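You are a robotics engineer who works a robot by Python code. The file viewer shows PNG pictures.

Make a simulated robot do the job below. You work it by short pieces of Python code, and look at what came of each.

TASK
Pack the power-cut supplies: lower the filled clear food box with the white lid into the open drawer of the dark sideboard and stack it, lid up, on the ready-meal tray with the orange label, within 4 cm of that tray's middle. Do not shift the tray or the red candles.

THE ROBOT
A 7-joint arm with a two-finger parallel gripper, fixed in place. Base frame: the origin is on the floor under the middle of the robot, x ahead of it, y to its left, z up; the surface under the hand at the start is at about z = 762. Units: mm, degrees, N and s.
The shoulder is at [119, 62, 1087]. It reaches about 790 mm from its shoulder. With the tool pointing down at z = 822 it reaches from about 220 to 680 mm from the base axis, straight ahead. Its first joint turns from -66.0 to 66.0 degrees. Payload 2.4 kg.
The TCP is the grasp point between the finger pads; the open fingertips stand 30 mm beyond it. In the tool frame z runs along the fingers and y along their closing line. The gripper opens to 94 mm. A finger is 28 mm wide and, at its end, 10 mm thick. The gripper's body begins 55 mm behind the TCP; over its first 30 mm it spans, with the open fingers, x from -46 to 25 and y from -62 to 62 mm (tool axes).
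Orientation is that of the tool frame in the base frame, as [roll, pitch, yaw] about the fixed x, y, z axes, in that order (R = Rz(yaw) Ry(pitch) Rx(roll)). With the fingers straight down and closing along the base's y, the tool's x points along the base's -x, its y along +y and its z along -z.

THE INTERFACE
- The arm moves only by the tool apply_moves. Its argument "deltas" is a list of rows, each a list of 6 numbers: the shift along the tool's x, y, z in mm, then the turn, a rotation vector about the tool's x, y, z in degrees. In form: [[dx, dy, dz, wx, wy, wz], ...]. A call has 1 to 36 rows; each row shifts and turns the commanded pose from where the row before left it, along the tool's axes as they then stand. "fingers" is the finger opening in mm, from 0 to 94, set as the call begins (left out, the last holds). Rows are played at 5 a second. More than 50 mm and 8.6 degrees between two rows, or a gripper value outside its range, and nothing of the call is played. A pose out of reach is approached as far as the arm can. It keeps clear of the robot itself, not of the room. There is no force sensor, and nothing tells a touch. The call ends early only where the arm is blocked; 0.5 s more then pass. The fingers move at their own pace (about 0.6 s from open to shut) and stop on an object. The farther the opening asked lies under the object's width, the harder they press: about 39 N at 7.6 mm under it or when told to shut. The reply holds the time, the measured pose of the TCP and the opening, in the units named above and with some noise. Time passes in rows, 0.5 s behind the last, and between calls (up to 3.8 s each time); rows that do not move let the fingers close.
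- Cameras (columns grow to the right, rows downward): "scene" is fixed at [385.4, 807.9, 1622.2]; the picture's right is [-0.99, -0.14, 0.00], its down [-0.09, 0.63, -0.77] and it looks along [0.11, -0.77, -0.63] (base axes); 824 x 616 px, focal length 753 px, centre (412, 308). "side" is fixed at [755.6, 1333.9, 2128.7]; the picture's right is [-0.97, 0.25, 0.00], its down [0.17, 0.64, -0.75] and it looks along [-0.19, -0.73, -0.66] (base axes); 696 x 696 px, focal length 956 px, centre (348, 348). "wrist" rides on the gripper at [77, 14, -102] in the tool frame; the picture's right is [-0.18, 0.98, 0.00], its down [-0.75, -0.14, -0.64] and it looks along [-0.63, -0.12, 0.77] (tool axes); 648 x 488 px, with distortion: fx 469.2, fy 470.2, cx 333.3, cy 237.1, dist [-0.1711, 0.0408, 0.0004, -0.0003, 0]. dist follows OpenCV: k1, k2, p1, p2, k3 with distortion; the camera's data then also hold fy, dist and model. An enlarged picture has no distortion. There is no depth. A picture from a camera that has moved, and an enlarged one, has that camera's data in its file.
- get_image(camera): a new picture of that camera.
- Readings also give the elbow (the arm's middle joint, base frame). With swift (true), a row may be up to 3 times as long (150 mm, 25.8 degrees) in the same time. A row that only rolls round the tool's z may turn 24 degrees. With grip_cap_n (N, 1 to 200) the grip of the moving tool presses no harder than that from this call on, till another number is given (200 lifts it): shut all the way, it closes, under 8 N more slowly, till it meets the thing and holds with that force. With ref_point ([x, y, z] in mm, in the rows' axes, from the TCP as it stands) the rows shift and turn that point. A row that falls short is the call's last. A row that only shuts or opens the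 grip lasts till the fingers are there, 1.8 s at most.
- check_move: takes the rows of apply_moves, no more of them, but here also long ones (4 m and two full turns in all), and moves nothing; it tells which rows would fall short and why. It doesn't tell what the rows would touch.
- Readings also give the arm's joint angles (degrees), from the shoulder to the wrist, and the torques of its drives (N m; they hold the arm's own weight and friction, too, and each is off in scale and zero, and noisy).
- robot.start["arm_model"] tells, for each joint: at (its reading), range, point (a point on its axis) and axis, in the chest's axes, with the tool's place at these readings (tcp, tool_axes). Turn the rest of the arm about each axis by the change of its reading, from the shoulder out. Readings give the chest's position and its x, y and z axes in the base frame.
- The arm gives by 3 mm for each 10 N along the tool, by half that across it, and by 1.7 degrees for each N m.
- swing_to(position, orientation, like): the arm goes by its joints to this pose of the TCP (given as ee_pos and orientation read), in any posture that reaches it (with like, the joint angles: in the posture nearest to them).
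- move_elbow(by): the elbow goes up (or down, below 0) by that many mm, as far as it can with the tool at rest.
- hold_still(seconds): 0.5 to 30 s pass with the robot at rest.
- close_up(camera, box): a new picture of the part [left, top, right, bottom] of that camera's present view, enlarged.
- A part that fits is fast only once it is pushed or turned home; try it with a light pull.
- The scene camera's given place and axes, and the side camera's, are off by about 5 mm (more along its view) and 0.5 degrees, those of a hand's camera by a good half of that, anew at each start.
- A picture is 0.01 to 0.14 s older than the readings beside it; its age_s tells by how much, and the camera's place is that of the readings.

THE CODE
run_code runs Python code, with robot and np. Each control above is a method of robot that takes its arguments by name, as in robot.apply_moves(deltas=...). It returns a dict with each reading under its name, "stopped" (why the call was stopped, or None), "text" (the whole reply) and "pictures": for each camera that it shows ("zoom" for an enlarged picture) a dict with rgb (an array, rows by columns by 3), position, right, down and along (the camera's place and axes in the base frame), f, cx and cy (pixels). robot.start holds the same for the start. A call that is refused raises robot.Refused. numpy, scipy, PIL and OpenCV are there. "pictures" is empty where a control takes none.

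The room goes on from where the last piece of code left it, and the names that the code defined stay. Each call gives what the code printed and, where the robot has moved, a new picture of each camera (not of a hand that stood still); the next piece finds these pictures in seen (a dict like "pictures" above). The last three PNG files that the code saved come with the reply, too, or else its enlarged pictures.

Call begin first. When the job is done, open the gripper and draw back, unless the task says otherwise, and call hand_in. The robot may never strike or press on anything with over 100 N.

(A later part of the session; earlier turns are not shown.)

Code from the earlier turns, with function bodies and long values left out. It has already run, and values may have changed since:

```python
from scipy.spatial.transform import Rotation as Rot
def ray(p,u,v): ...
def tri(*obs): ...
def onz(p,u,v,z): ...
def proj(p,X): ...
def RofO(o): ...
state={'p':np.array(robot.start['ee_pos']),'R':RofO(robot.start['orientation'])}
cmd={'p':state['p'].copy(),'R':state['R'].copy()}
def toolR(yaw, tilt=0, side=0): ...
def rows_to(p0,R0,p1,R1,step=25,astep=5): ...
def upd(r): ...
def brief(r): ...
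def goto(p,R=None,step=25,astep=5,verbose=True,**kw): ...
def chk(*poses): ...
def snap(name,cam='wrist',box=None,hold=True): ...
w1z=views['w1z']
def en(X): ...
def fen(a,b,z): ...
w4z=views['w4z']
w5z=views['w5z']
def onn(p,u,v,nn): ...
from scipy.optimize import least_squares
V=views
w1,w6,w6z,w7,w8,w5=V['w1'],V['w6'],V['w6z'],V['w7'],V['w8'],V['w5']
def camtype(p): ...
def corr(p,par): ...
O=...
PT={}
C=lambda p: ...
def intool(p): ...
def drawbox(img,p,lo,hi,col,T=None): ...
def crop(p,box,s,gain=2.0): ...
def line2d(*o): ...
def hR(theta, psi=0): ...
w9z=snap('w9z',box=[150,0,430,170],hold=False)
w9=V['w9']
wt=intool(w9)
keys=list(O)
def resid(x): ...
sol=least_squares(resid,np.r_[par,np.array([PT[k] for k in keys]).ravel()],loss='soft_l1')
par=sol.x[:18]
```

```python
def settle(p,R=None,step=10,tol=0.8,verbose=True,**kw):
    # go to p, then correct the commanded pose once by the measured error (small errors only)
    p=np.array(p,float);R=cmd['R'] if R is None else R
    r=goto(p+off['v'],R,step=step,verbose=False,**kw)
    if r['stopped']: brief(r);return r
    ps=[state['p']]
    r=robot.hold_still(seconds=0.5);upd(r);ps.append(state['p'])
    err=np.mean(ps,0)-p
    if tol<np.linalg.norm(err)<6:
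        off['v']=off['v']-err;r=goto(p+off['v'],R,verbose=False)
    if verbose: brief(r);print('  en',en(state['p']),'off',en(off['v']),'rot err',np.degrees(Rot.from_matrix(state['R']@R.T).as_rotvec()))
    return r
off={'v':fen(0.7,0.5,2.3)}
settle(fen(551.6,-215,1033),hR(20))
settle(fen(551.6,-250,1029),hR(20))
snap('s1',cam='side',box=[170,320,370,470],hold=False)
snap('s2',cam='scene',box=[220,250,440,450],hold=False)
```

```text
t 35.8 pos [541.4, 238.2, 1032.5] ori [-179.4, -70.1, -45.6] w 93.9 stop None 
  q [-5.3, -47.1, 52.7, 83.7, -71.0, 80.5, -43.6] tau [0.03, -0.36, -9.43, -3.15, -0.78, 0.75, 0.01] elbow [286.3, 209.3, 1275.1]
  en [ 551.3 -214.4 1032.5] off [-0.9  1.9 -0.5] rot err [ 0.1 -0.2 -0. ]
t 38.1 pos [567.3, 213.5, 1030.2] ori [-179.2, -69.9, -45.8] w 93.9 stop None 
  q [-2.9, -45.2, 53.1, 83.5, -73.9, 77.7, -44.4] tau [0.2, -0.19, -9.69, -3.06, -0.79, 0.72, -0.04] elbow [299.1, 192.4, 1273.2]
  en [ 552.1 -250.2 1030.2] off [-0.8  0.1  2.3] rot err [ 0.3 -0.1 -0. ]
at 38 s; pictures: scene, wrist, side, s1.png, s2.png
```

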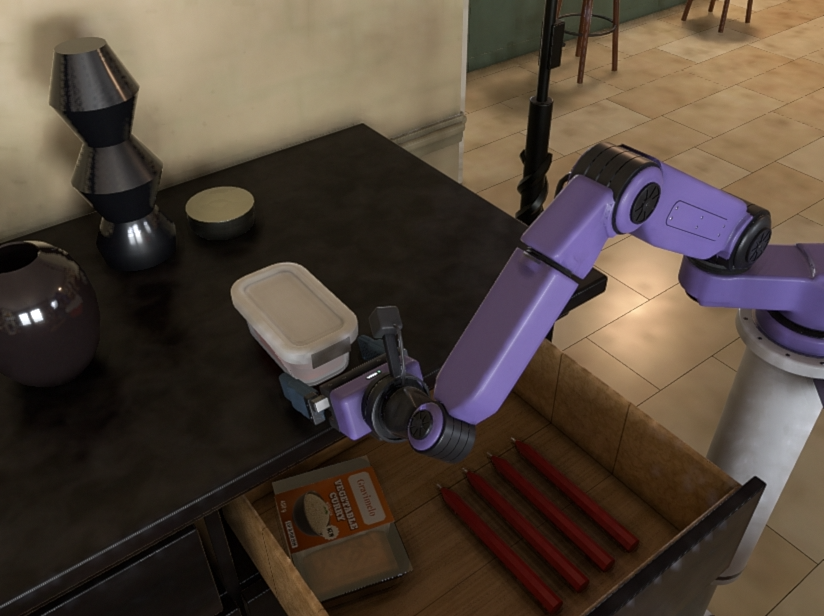

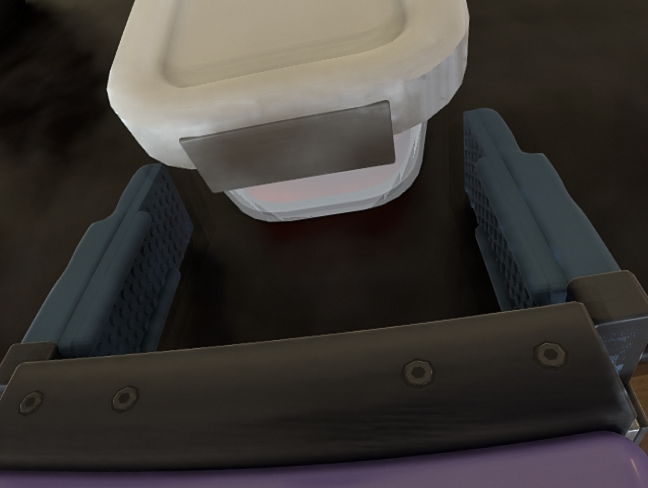

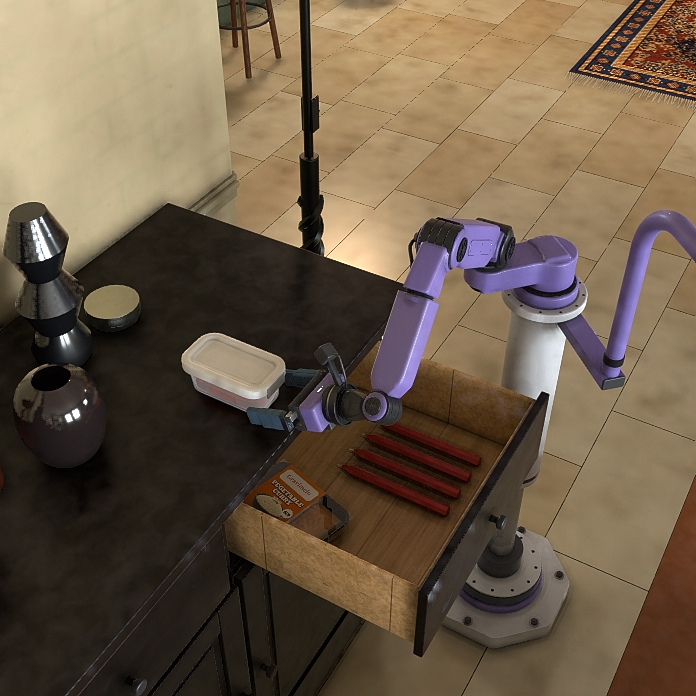

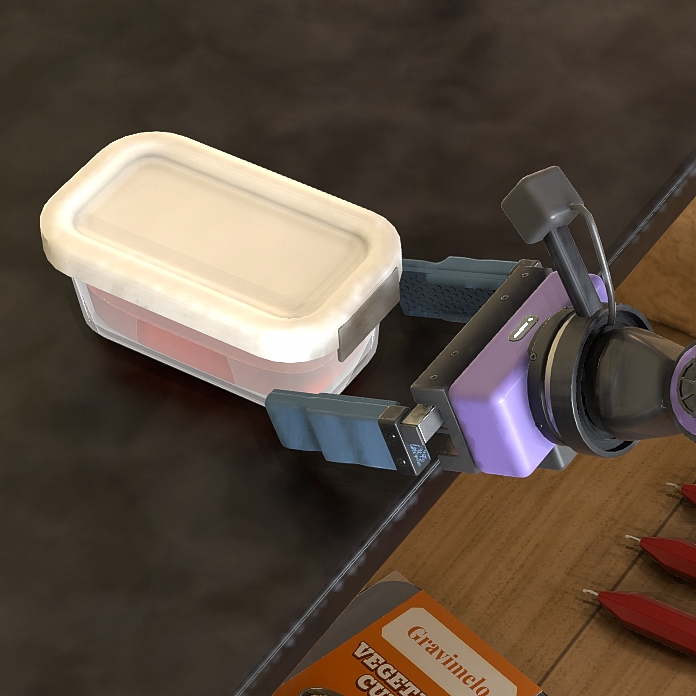

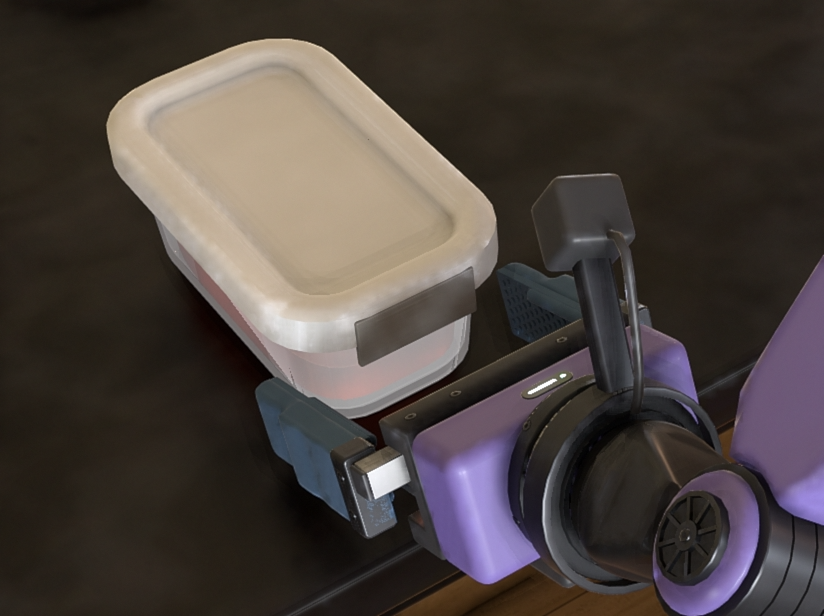

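```python
off['v']=fen(-0.8,0.1,1.6)
settle(fen(551.6,-283,1028.8),hR(20),step=6,tol=1.5)
snap('s1',cam='side',box=[170,320,370,470],hold=False)
snap('s2',cam='scene',box=[220,250,440,450],hold=False)
```

```text
t 40.3 pos [590.7, 188.7, 1028.4] ori [-179.3, -70.1, -45.7] w 93.9 stop None 
  q [-1.0, -43.4, 53.5, 82.7, -76.3, 75.3, -45.4] tau [-0.02, -0.26, -9.72, -3.39, -0.8, 0.75, -0.02] elbow [310.6, 176.2, 1271.9]
  en [ 551.1 -284.3 1028.4] off [-0.8  0.1  1.6] rot err [ 0.1 -0.2 -0. ]
at 40 s; pictures: scene, wrist, side, s1.png, s2.png
```

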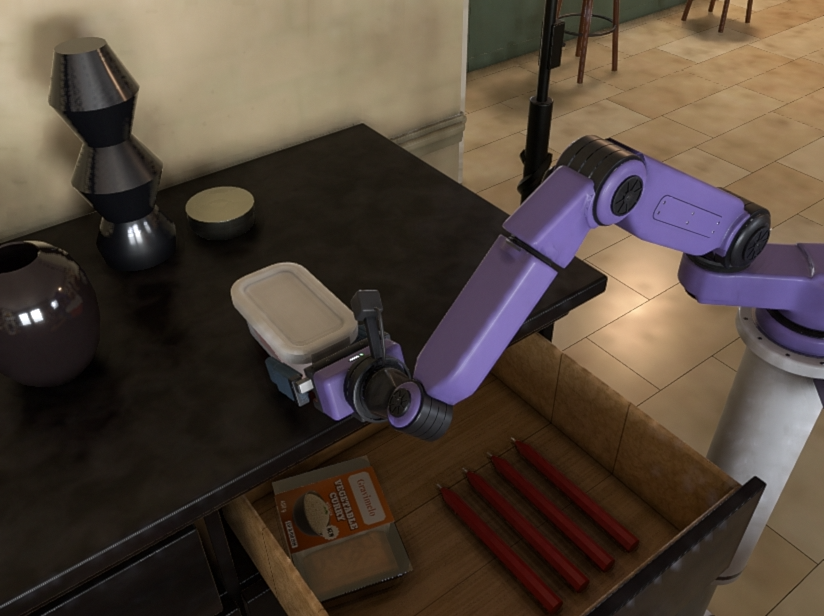

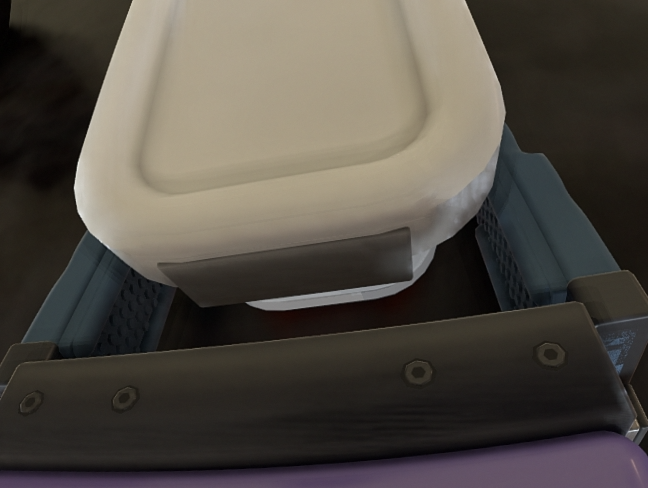

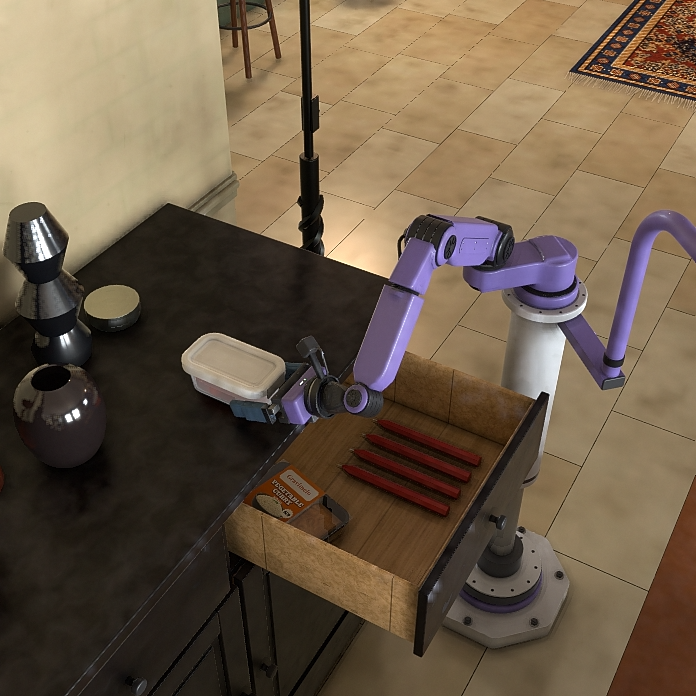

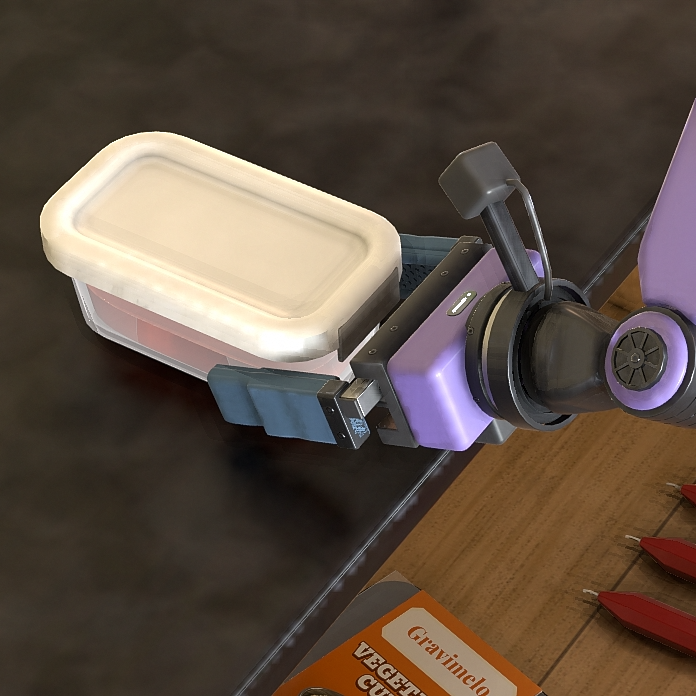

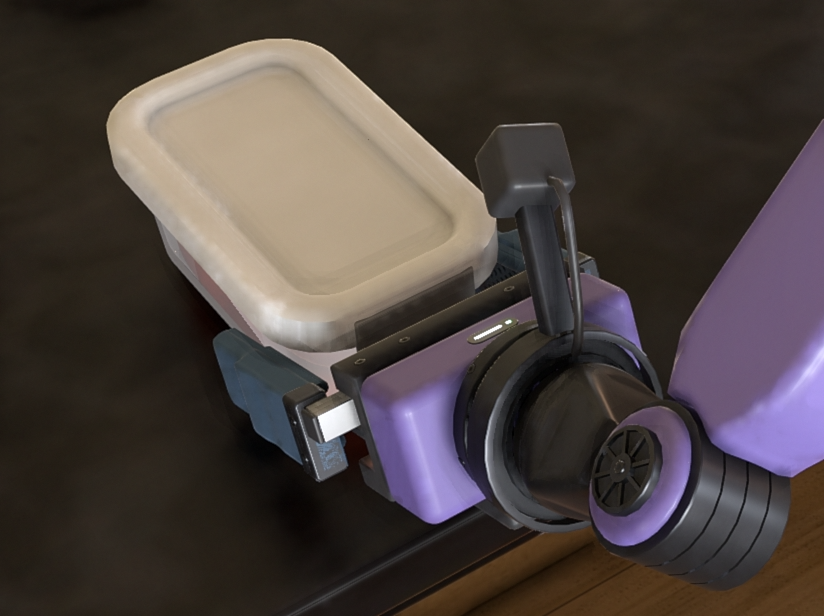

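```python
Z=[[0,0,0,0,0,0]]
r=robot.apply_moves(deltas=Z*6,fingers=0,grip_cap_n=20);upd(r);brief(r)
snap('wg1')
snap('s1',cam='side',box=[170,320,370,470],hold=False)
```

```text
t 42.4 pos [590.6, 189.0, 1028.4] ori [-179.3, -70.1, -45.6] w 78.7 stop None 
  q [-1.0, -43.4, 53.5, 82.7, -76.3, 75.3, -45.4] tau [0.21, -0.1, -9.67, -3.34, -0.76, 0.76, -0.02] elbow [310.6, 176.2, 1271.9]
at 43 s; pictures: scene, wrist, side, wg1.png, s1.png
```

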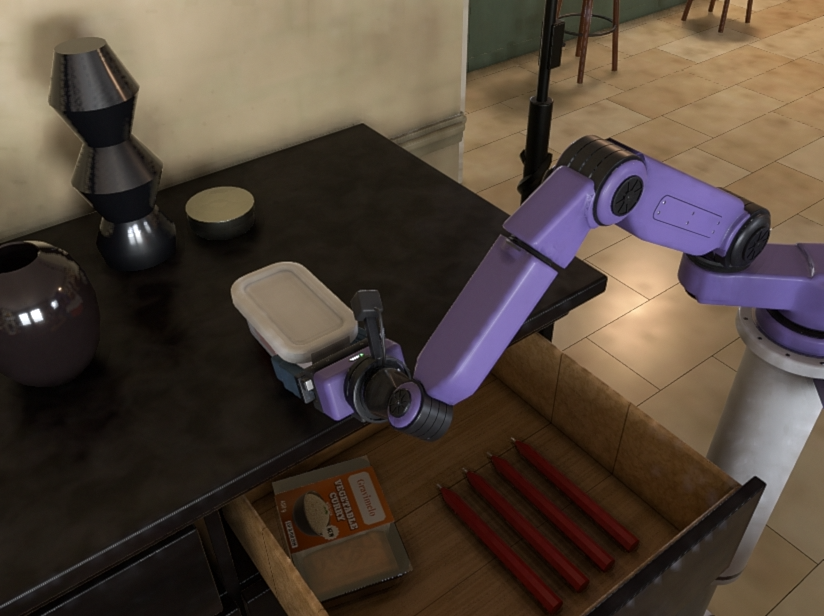

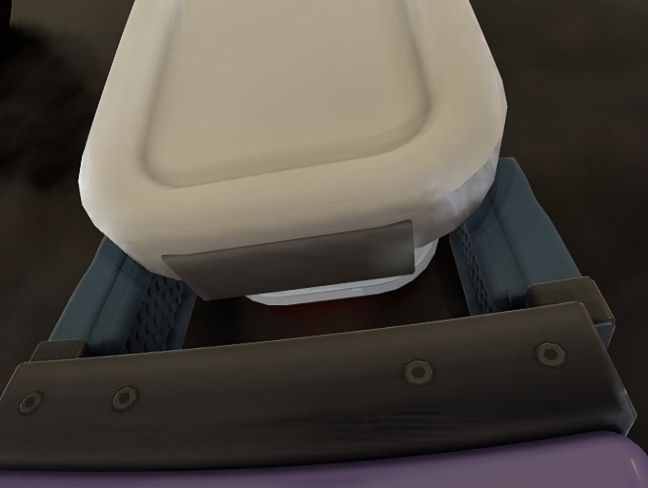

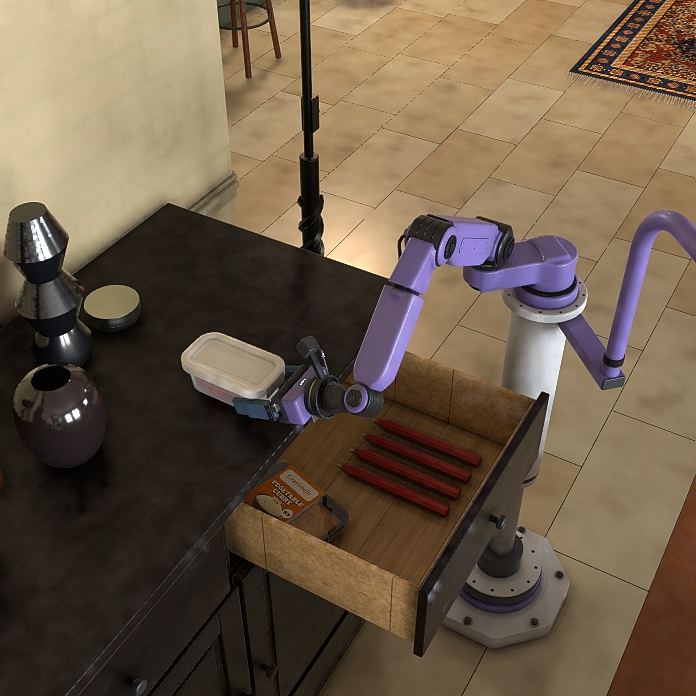

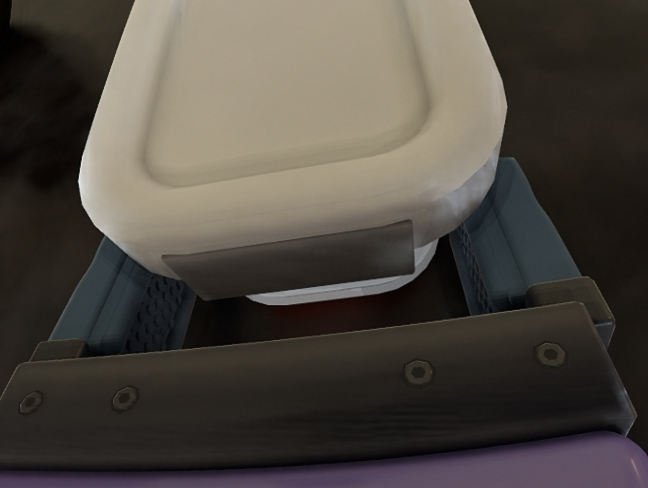

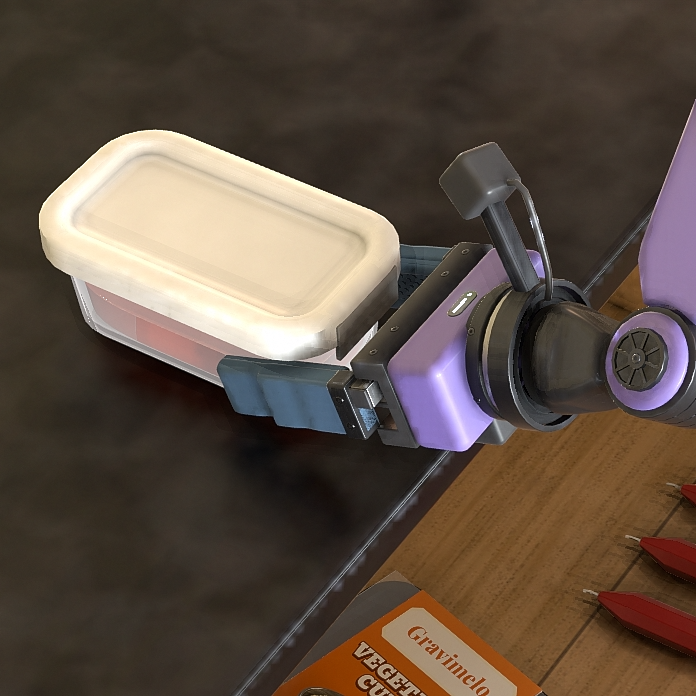

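```python
r=robot.apply_moves(deltas=Z*4,fingers=0,grip_cap_n=200);upd(r);brief(r)
snap('wg2')
goto(cmd['p']+[0,0,9],step=3)
snap('wg3')
snap('s1',cam='side',box=[170,320,370,470],hold=False)
```

```text
t 43.9 pos [590.6, 189.0, 1028.4] ori [-179.3, -70.0, -45.6] w 78.6 stop None 
  q [-1.0, -43.4, 53.5, 82.7, -76.3, 75.3, -45.4] tau [0.06, -0.11, -9.63, -3.36, -0.76, 0.75, -0.04] elbow [310.6, 176.2, 1271.9]
t 45.6 pos [591.4, 189.3, 1038.5] ori [179.6, -69.8, -44.9] w 78.6 stop None 
  q [-1.1, -43.2, 52.3, 82.8, -75.9, 75.5, -46.9] tau [-0.31, 0.05, -11.04, -4.35, -1.21, 1.24, -0.09] elbow [308.7, 173.1, 1274.6]
  err [ 1.9 -0.1 -0.9] [ 0.   0.2 -0.3]
at 46 s; pictures: scene, wrist, side, wg2.png, wg3.png, s1.png
```

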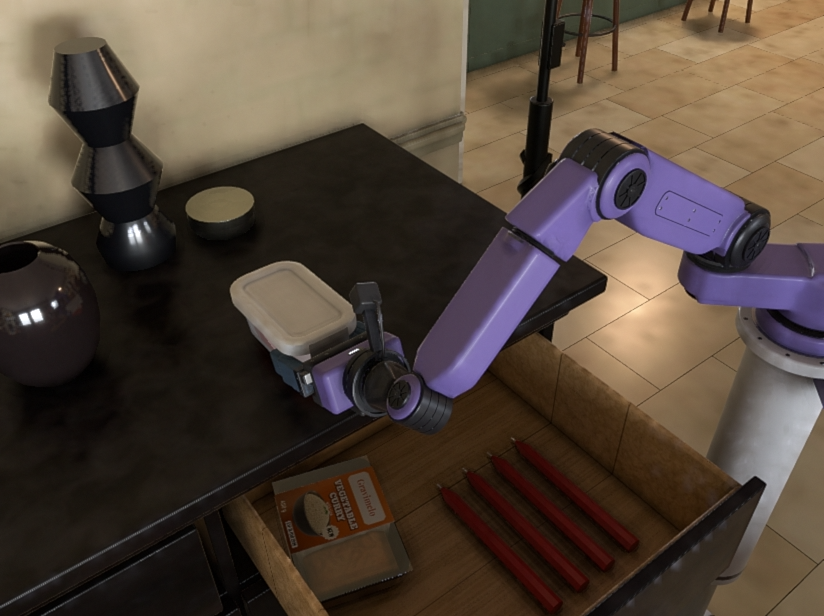

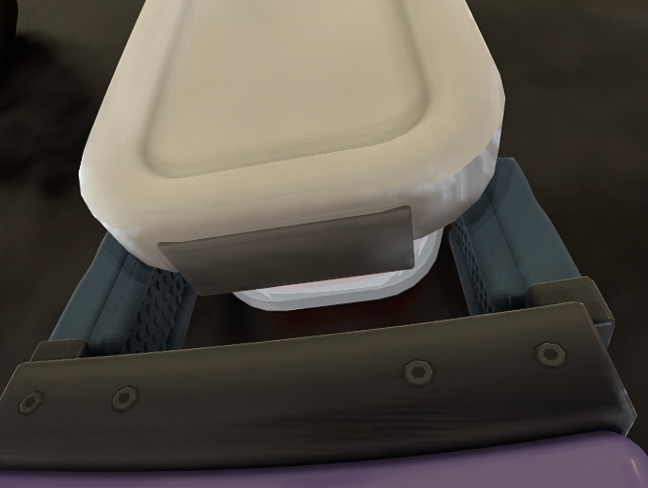

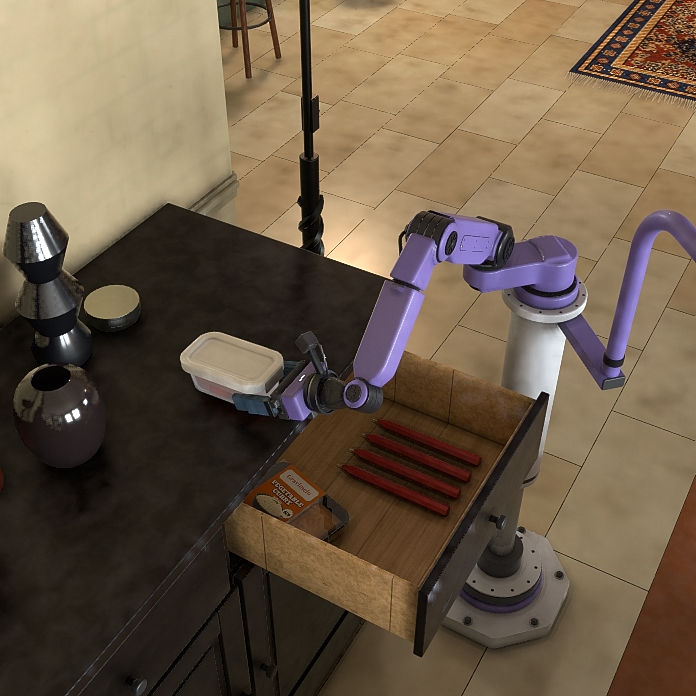

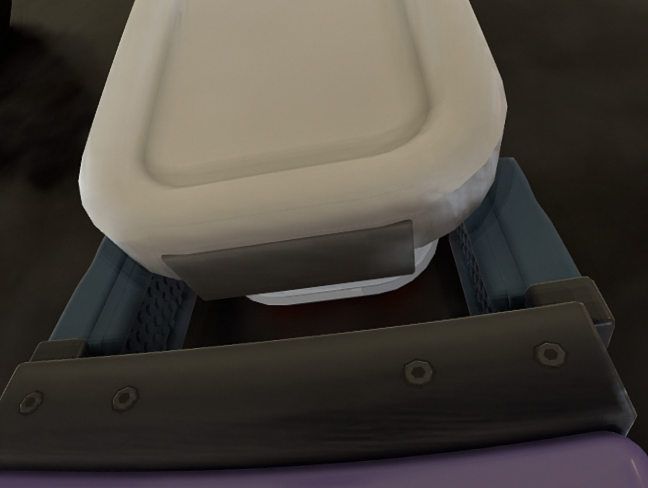

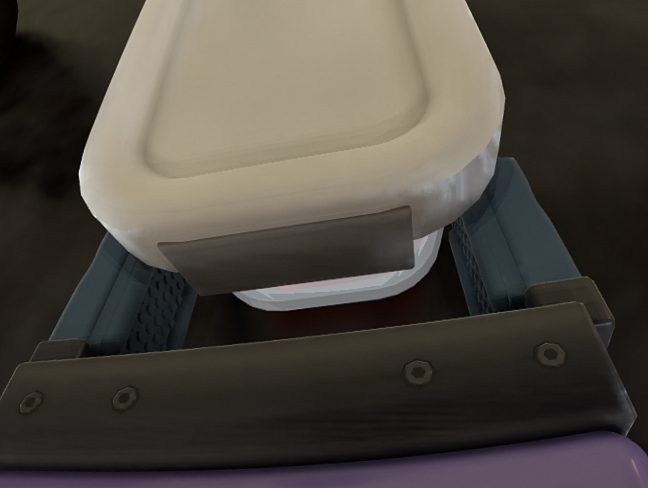

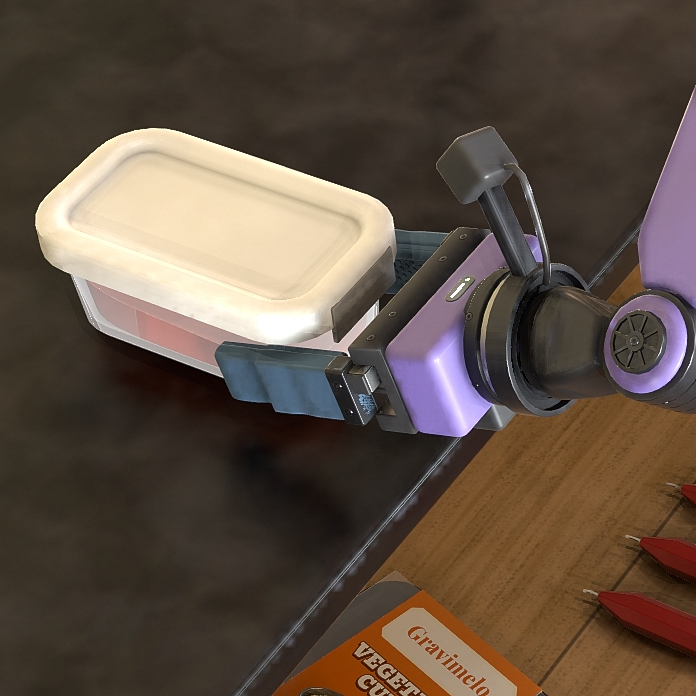

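```python
goto(cmd['p']+[0,0,-6],step=3)
goto(cmd['p']+fen(0,55,0),step=5)
goto(cmd['p']+[0,0,-3],step=3)
r=robot.apply_moves(deltas=Z*4,fingers=94);upd(r);brief(r)
snap('wg4')
snap('s1',cam='side',box=[190,330,390,480],hold=False)
print(en(state['p']))
```

```text
t 46.9 pos [591.8, 189.8, 1033.1] ori [179.9, -70.1, -44.9] w 78.6 stop None 
  q [-1.1, -43.3, 53.2, 82.8, -76.4, 75.6, -45.9] tau [0.0, 0.11, -9.86, -3.67, -0.76, 0.74, -0.05] elbow [310.3, 177.0, 1276.5]
  err [ 2.3  0.4 -0.3] [-0.1 -0.   0. ]
t 49.4 pos [551.2, 227.2, 1031.4] ori [179.8, -70.1, -44.9] w 78.7 stop None 
  q [-5.0, -45.6, 52.4, 84.3, -72.2, 79.3, -44.0] tau [-0.26, -0.4, -10.2, -3.63, -1.15, 1.1, -0.03] elbow [292.3, 202.2, 1275.0]
  err [ 0.6 -1.1 -2. ] [-0.1 -0.  -0.1]
t 49.9 pos [551.3, 228.1, 1029.5] ori [180.0, -70.5, -45.0] w 78.8 stop None 
  q [-5.1, -45.6, 52.8, 84.2, -72.4, 79.5, -43.6] tau [0.25, 0.13, -9.78, -3.44, -0.83, 0.72, -0.06] elbow [290.2, 201.8, 1273.4]
  err [ 0.7 -0.2 -0.9] [-0.4 -0.4  0. ]
t 51.3 pos [552.1, 227.1, 1029.0] ori [-179.7, -69.9, -45.1] w 93.5 stop None 
  q [-4.8, -45.7, 52.5, 84.6, -72.3, 78.9, -43.6] tau [-0.11, -0.19, -9.51, -3.23, -0.78, 0.76, -0.03] elbow [290.5, 201.2, 1276.3]
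[ 551.  -229.8 1028.9]
at 52 s; pictures: scene, wrist, side, wg4.png, s1.png
```

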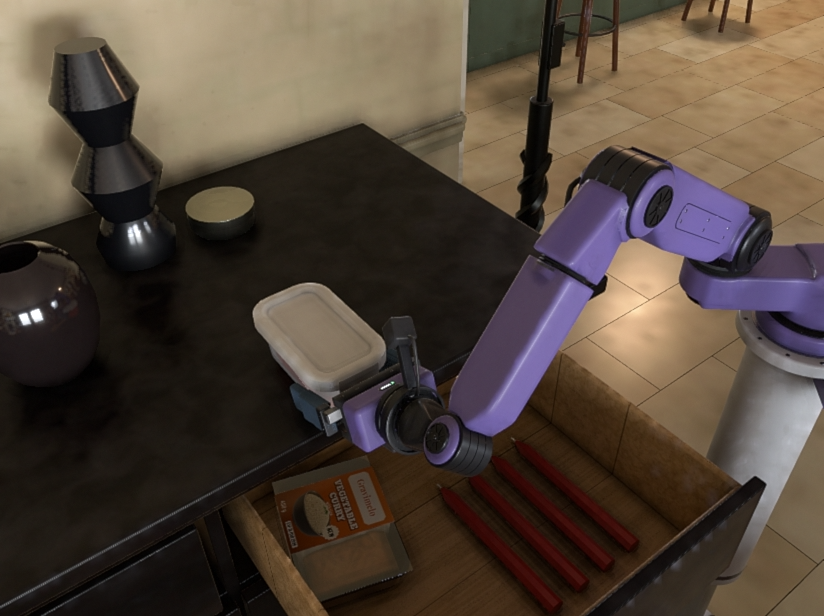

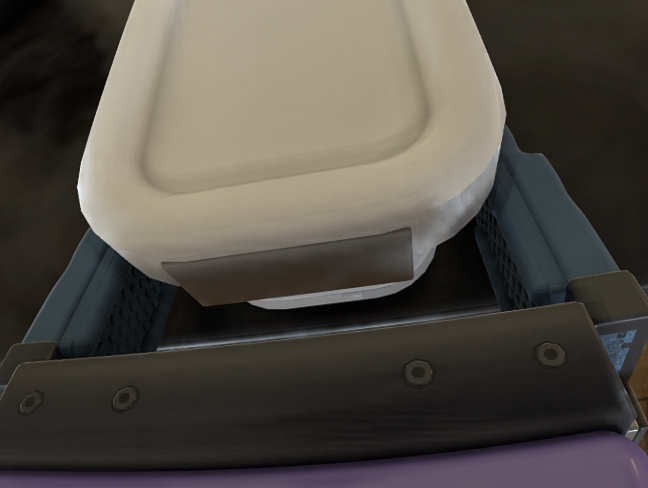

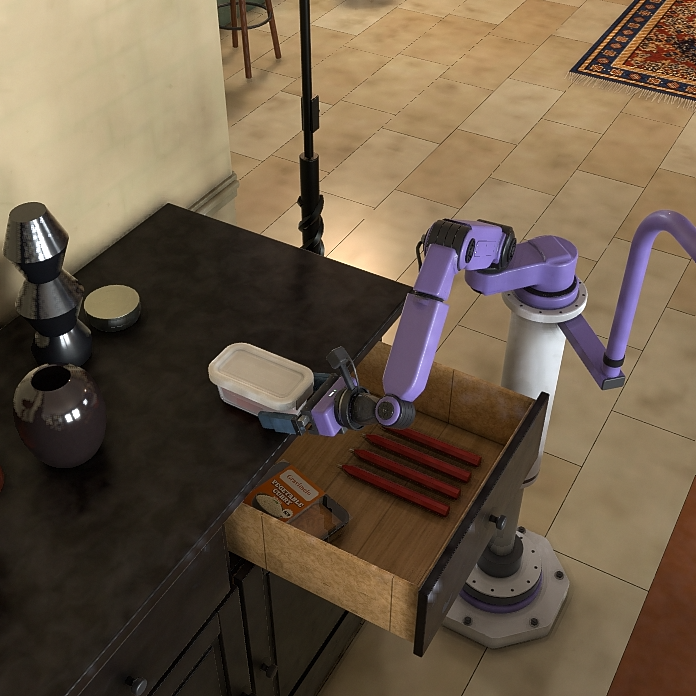

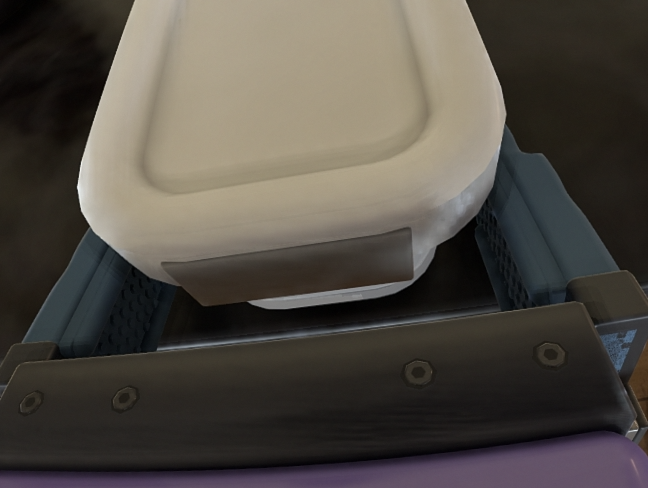

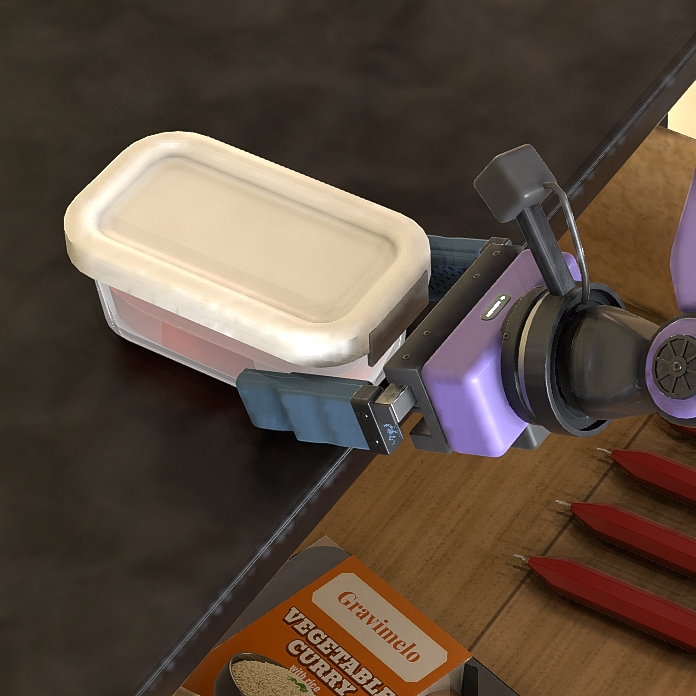

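```python
def tcp_for(be,bn,bz,psi,theta=0,back=37.5,up=33):
    R=hR(theta,psi);return fen(be,bn,bz)+R@np.array([up,0,-back]),R
path=[(fen(551.5,-230,1034),hR(0)),(fen(551.5,-255,1035),hR(0)),tcp_for(551,-293,1035,0),tcp_for(551,-200,1035,30),tcp_for(555,-115,1035,65),tcp_for(555,-115,930,65),tcp_for(555,-115,835,65),tcp_for(580,-213,825,48),tcp_for(580,-213,808,48),tcp_for(580,-213,808,48,back=130),tcp_for(580,-213,1000,48,back=200)]
print(chk(*path))
settle(fen(551.5,-228,1032),hR(0),step=3,tol=1.2)
snap('wg5');snap('wg5z',box=[120,150,480,400],hold=False)
```

```text
every row is in reach
t 53.7 pos [551.7, 228.6, 1032.1] ori [37.5, -89.9, 97.5] w 93.5 stop None 
  q [-6.8, -44.8, 61.9, 82.0, -84.7, 94.0, -36.0] tau [0.07, -0.22, -9.95, -2.8, -0.69, 0.85, -0.04] elbow [300.0, 225.0, 1234.6]
  en [ 551.8 -228.5 1032.1] off [-0.8  0.1  1.6] rot err [-0.1 -0.   0. ]
at 54 s; pictures: scene, wrist, side, wg5.png, wg5z.png
```

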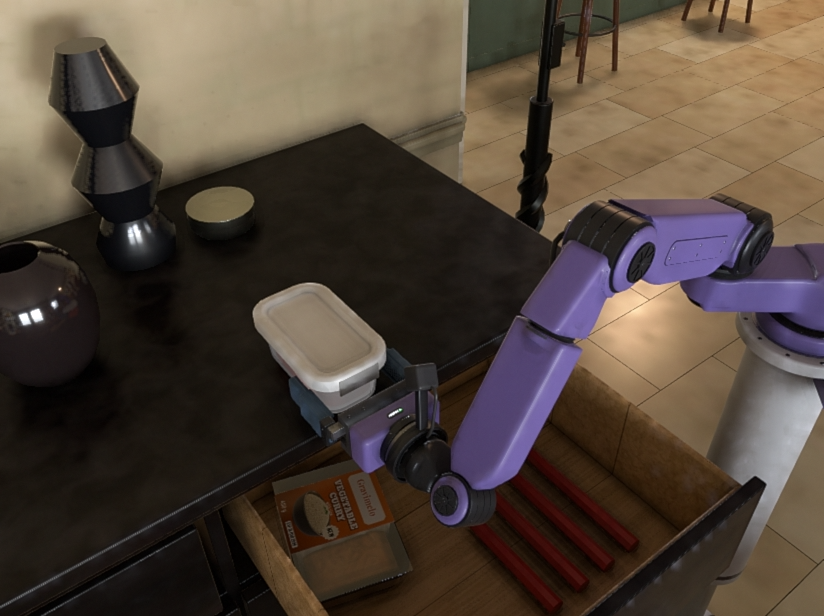

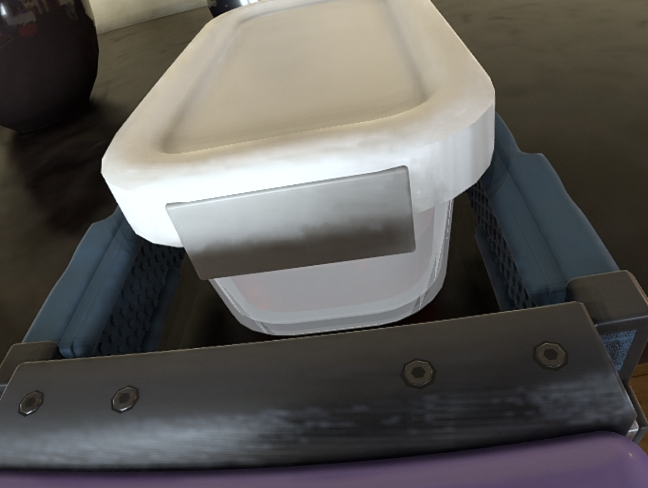

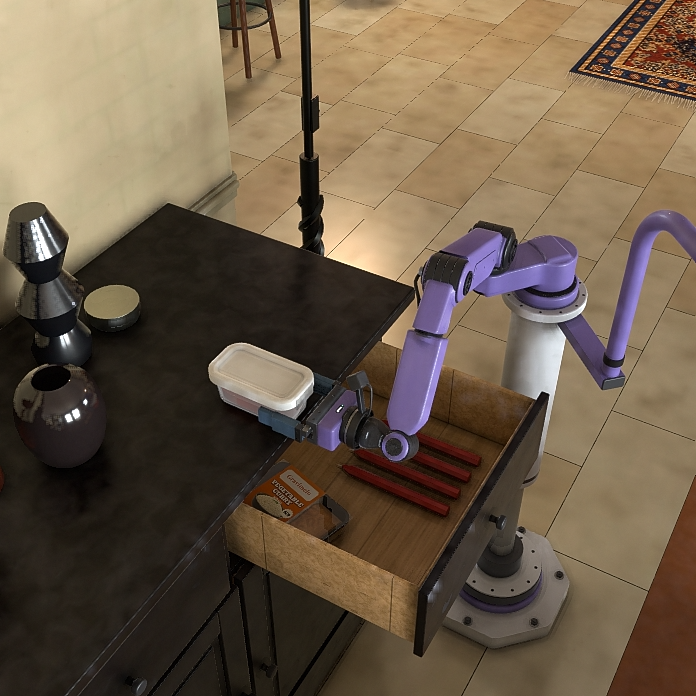

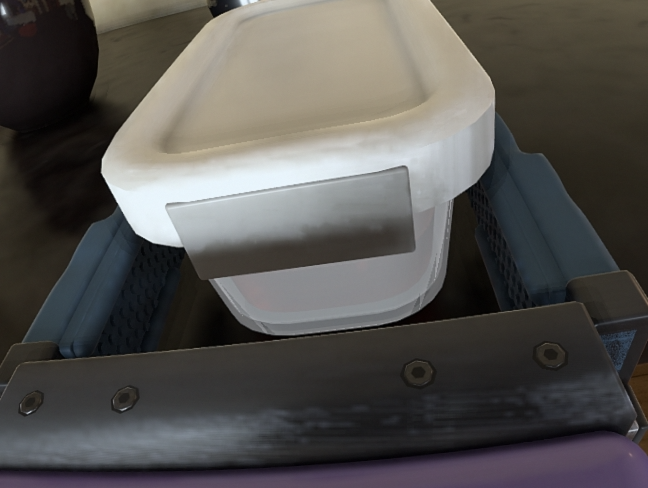

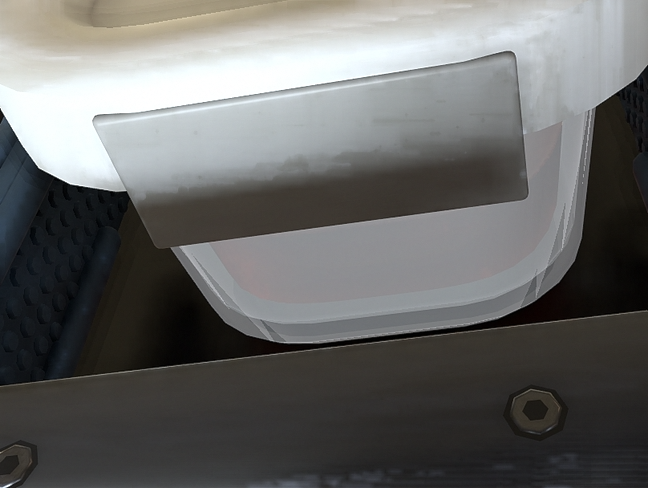

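```python
p=C(V['wg5z'])
for (u,v,z) in ((515,51,1063.5),(93,115,1063.5),(528,198,1042.5),(158,249,1042.5)):
    print(en(onz(p,u,v,z)))
# PnP-like: depth from the clip's known width
o,dA=ray(p,515,51);_,dB=ray(p,93,115)
for nn in (-203,-205,-207): print(nn,en(onn(p,515,51,nn)),en(onn(p,93,115,nn)),en(onn(p,528,198,nn)),en(onn(p,158,249,nn)),'lid bottom',en(onn(p,525,135,nn-2)))
```

```text
[ 527.  -206.8 1063.5]
[ 575.8 -207.3 1063.5]
[ 527.2 -206.  1042.5]
[ 575.6 -205.9 1042.5]
-203 [ 527.3 -203.  1065.9] [ 573.4 -203.  1066.2] [ 527.4 -203.  1045.3] [ 573.9 -203.  1045.2] lid bottom [ 526.9 -205.  1053.2]
-205 [ 527.1 -205.  1064.7] [ 574.5 -205.  1065. ] [ 527.2 -205.  1043.4] [ 575.  -205.  1043.3] lid bottom [ 526.7 -207.  1051.7]
-207 [ 527.  -207.  1063.4] [ 575.7 -207.  1063.7] [ 527.1 -207.  1041.6] [ 576.2 -207.  1041.5] lid bottom [ 526.6 -209.  1050.1]
at 54 s; pictures: none, as the robot has not moved
```

```python
settle(fen(551.4,-256.5,1033.5),hR(0),step=5,tol=1.2)
snap('wg6')
snap('s1',cam='side',box=[190,330,390,480],hold=False)
snap('s2',cam='scene',box=[240,270,460,470],hold=False)
```

```text
t 56.3 pos [572.1, 209.0, 1032.9] ori [45.4, -89.9, 89.6] w 93.5 stop None 
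  q [-5.0, -43.4, 61.8, 81.9, -87.2, 92.1, -36.3] tau [-0.06, -0.22, -9.89, -2.94, -0.72, 0.9, -0.04] elbow [312.4, 213.7, 1234.5]
  en [ 552.3 -256.8 1032.9] off [-0.8  0.1  1.6] rot err [-0.1  0.   0. ]
at 57 s; pictures: scene, wrist, side, wg6.png, s1.png, s2.png
```

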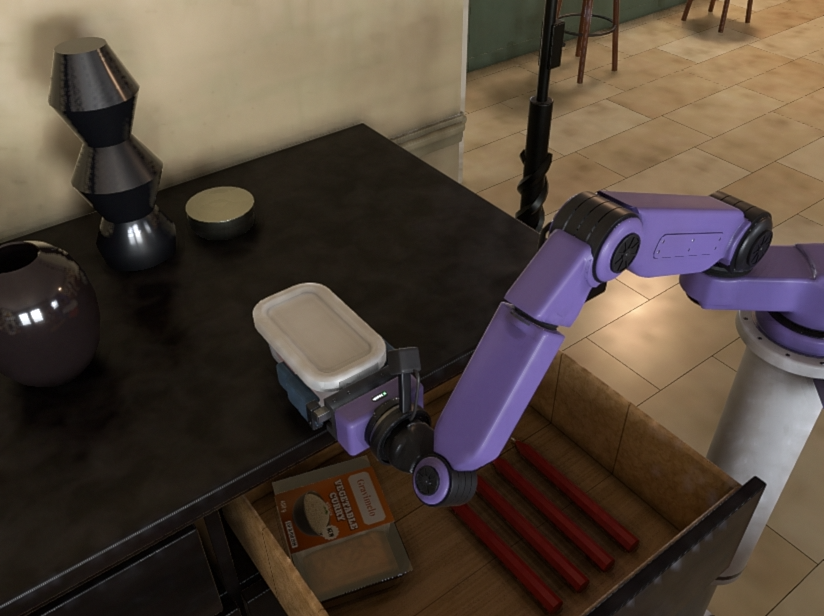

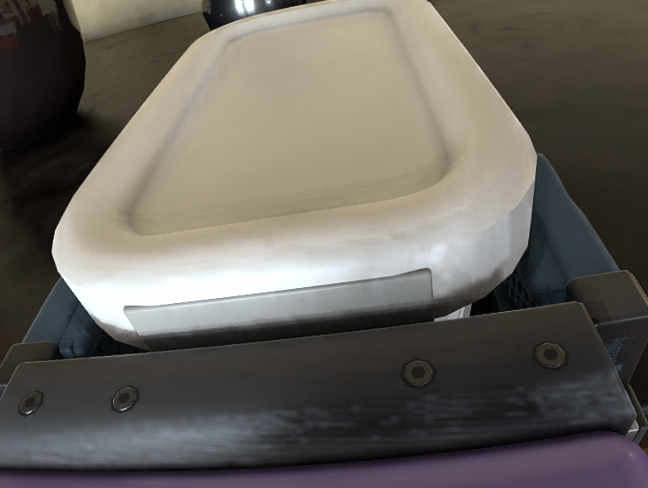

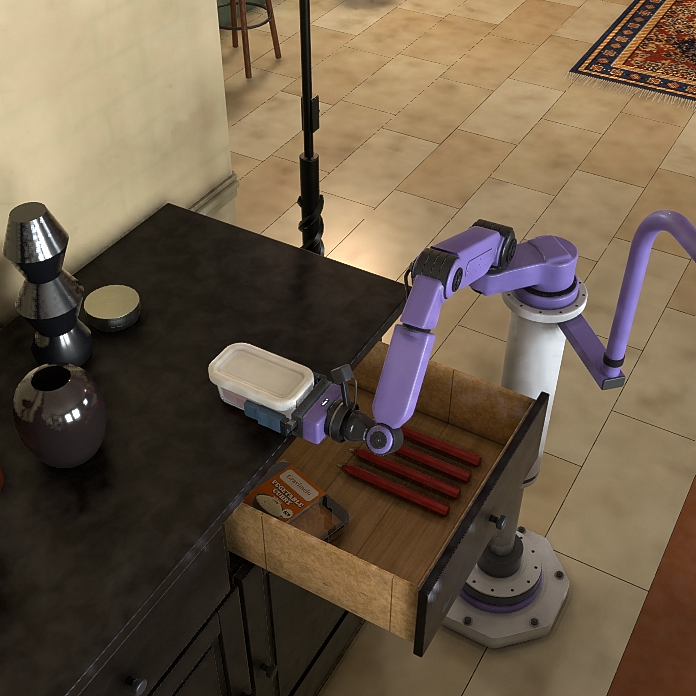

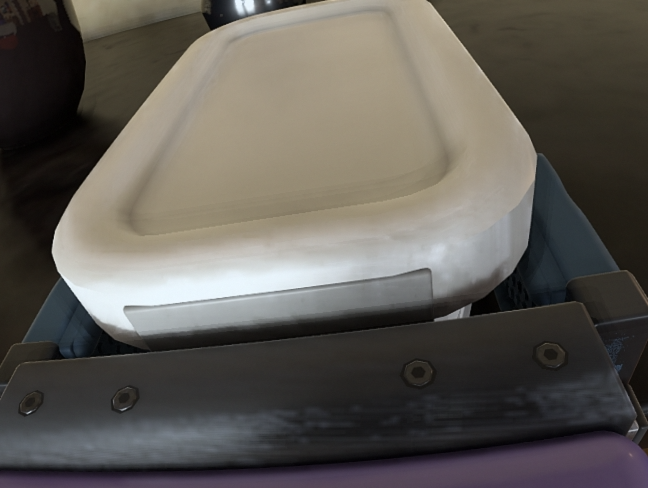

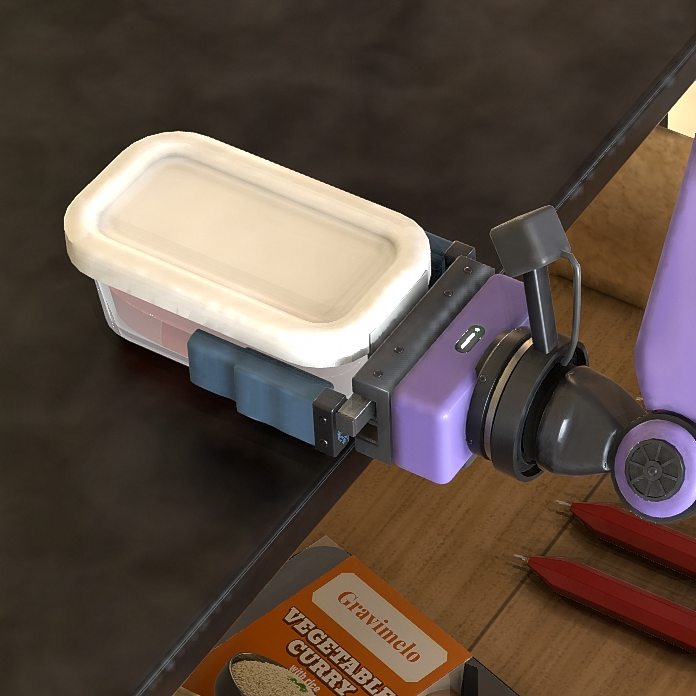

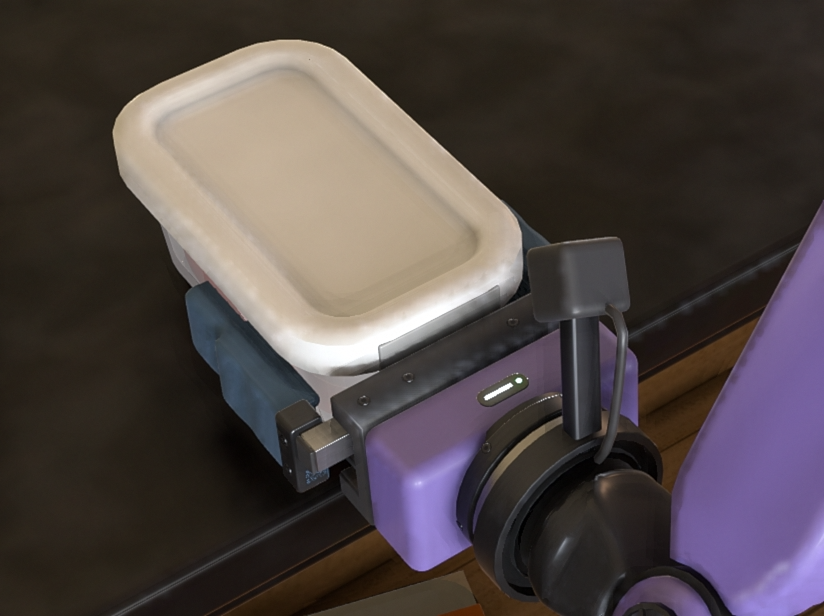

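```python
goto(cmd['p']+fen(-0.5,0,1.2))
r=robot.apply_moves(deltas=Z*6,fingers=0,grip_cap_n=20);upd(r);brief(r)
r=robot.apply_moves(deltas=Z*3,fingers=0,grip_cap_n=200);upd(r);brief(r)
snap('wg7');print(en(state['p']))
goto(cmd['p']+[0,0,14],step=3)
upd(robot.hold_still(seconds=2))
snap('wg8');print(en(state['p']))
snap('s1',cam='side',box=[190,330,390,480],hold=False)
```

```text
t 57.3 pos [571.1, 209.2, 1035.0] ori [43.9, -90.0, 91.1] w 93.5 stop None 
  q [-5.0, -43.4, 61.7, 82.0, -87.2, 92.1, -36.4] tau [0.14, -0.24, -9.94, -2.62, -0.71, 0.87, -0.07] elbow [313.9, 212.7, 1235.6]
  err [ 0.8  1.5 -1.3] [-0. -0.  0.]
t 59.3 pos [571.0, 209.0, 1035.0] ori [33.4, -90.0, 101.3] w 84.3 stop None 
  q [-5.0, -43.4, 61.7, 82.0, -87.2, 92.2, -36.4] tau [0.09, -0.13, -9.76, -2.88, -0.7, 0.9, -0.05] elbow [313.9, 212.7, 1235.6]
t 60.0 pos [571.0, 209.0, 1035.0] ori [33.7, -90.0, 101.2] w 84.0 stop None 
  q [-5.0, -43.4, 61.7, 82.0, -87.2, 92.2, -36.4] tau [0.11, -0.12, -9.74, -2.9, -0.71, 0.9, -0.04] elbow [313.9, 212.7, 1235.6]
[ 551.5 -256.  1035. ]
t 62.1 pos [570.3, 206.8, 1050.3] ori [135.9, -89.8, -0.9] w 84.0 stop None 
  q [-4.8, -43.7, 59.2, 83.2, -87.1, 92.1, -37.6] tau [0.43, -0.43, -11.06, -3.29, -1.13, 1.45, 0.01] elbow [308.3, 209.2, 1246.5]
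  err [ 0.  -0.9  0. ] [0.  0.2 0. ]
[ 549.4 -257.2 1050.2]
at 65 s; pictures: scene, wrist, side, wg7.png, wg8.png, s1.png
```

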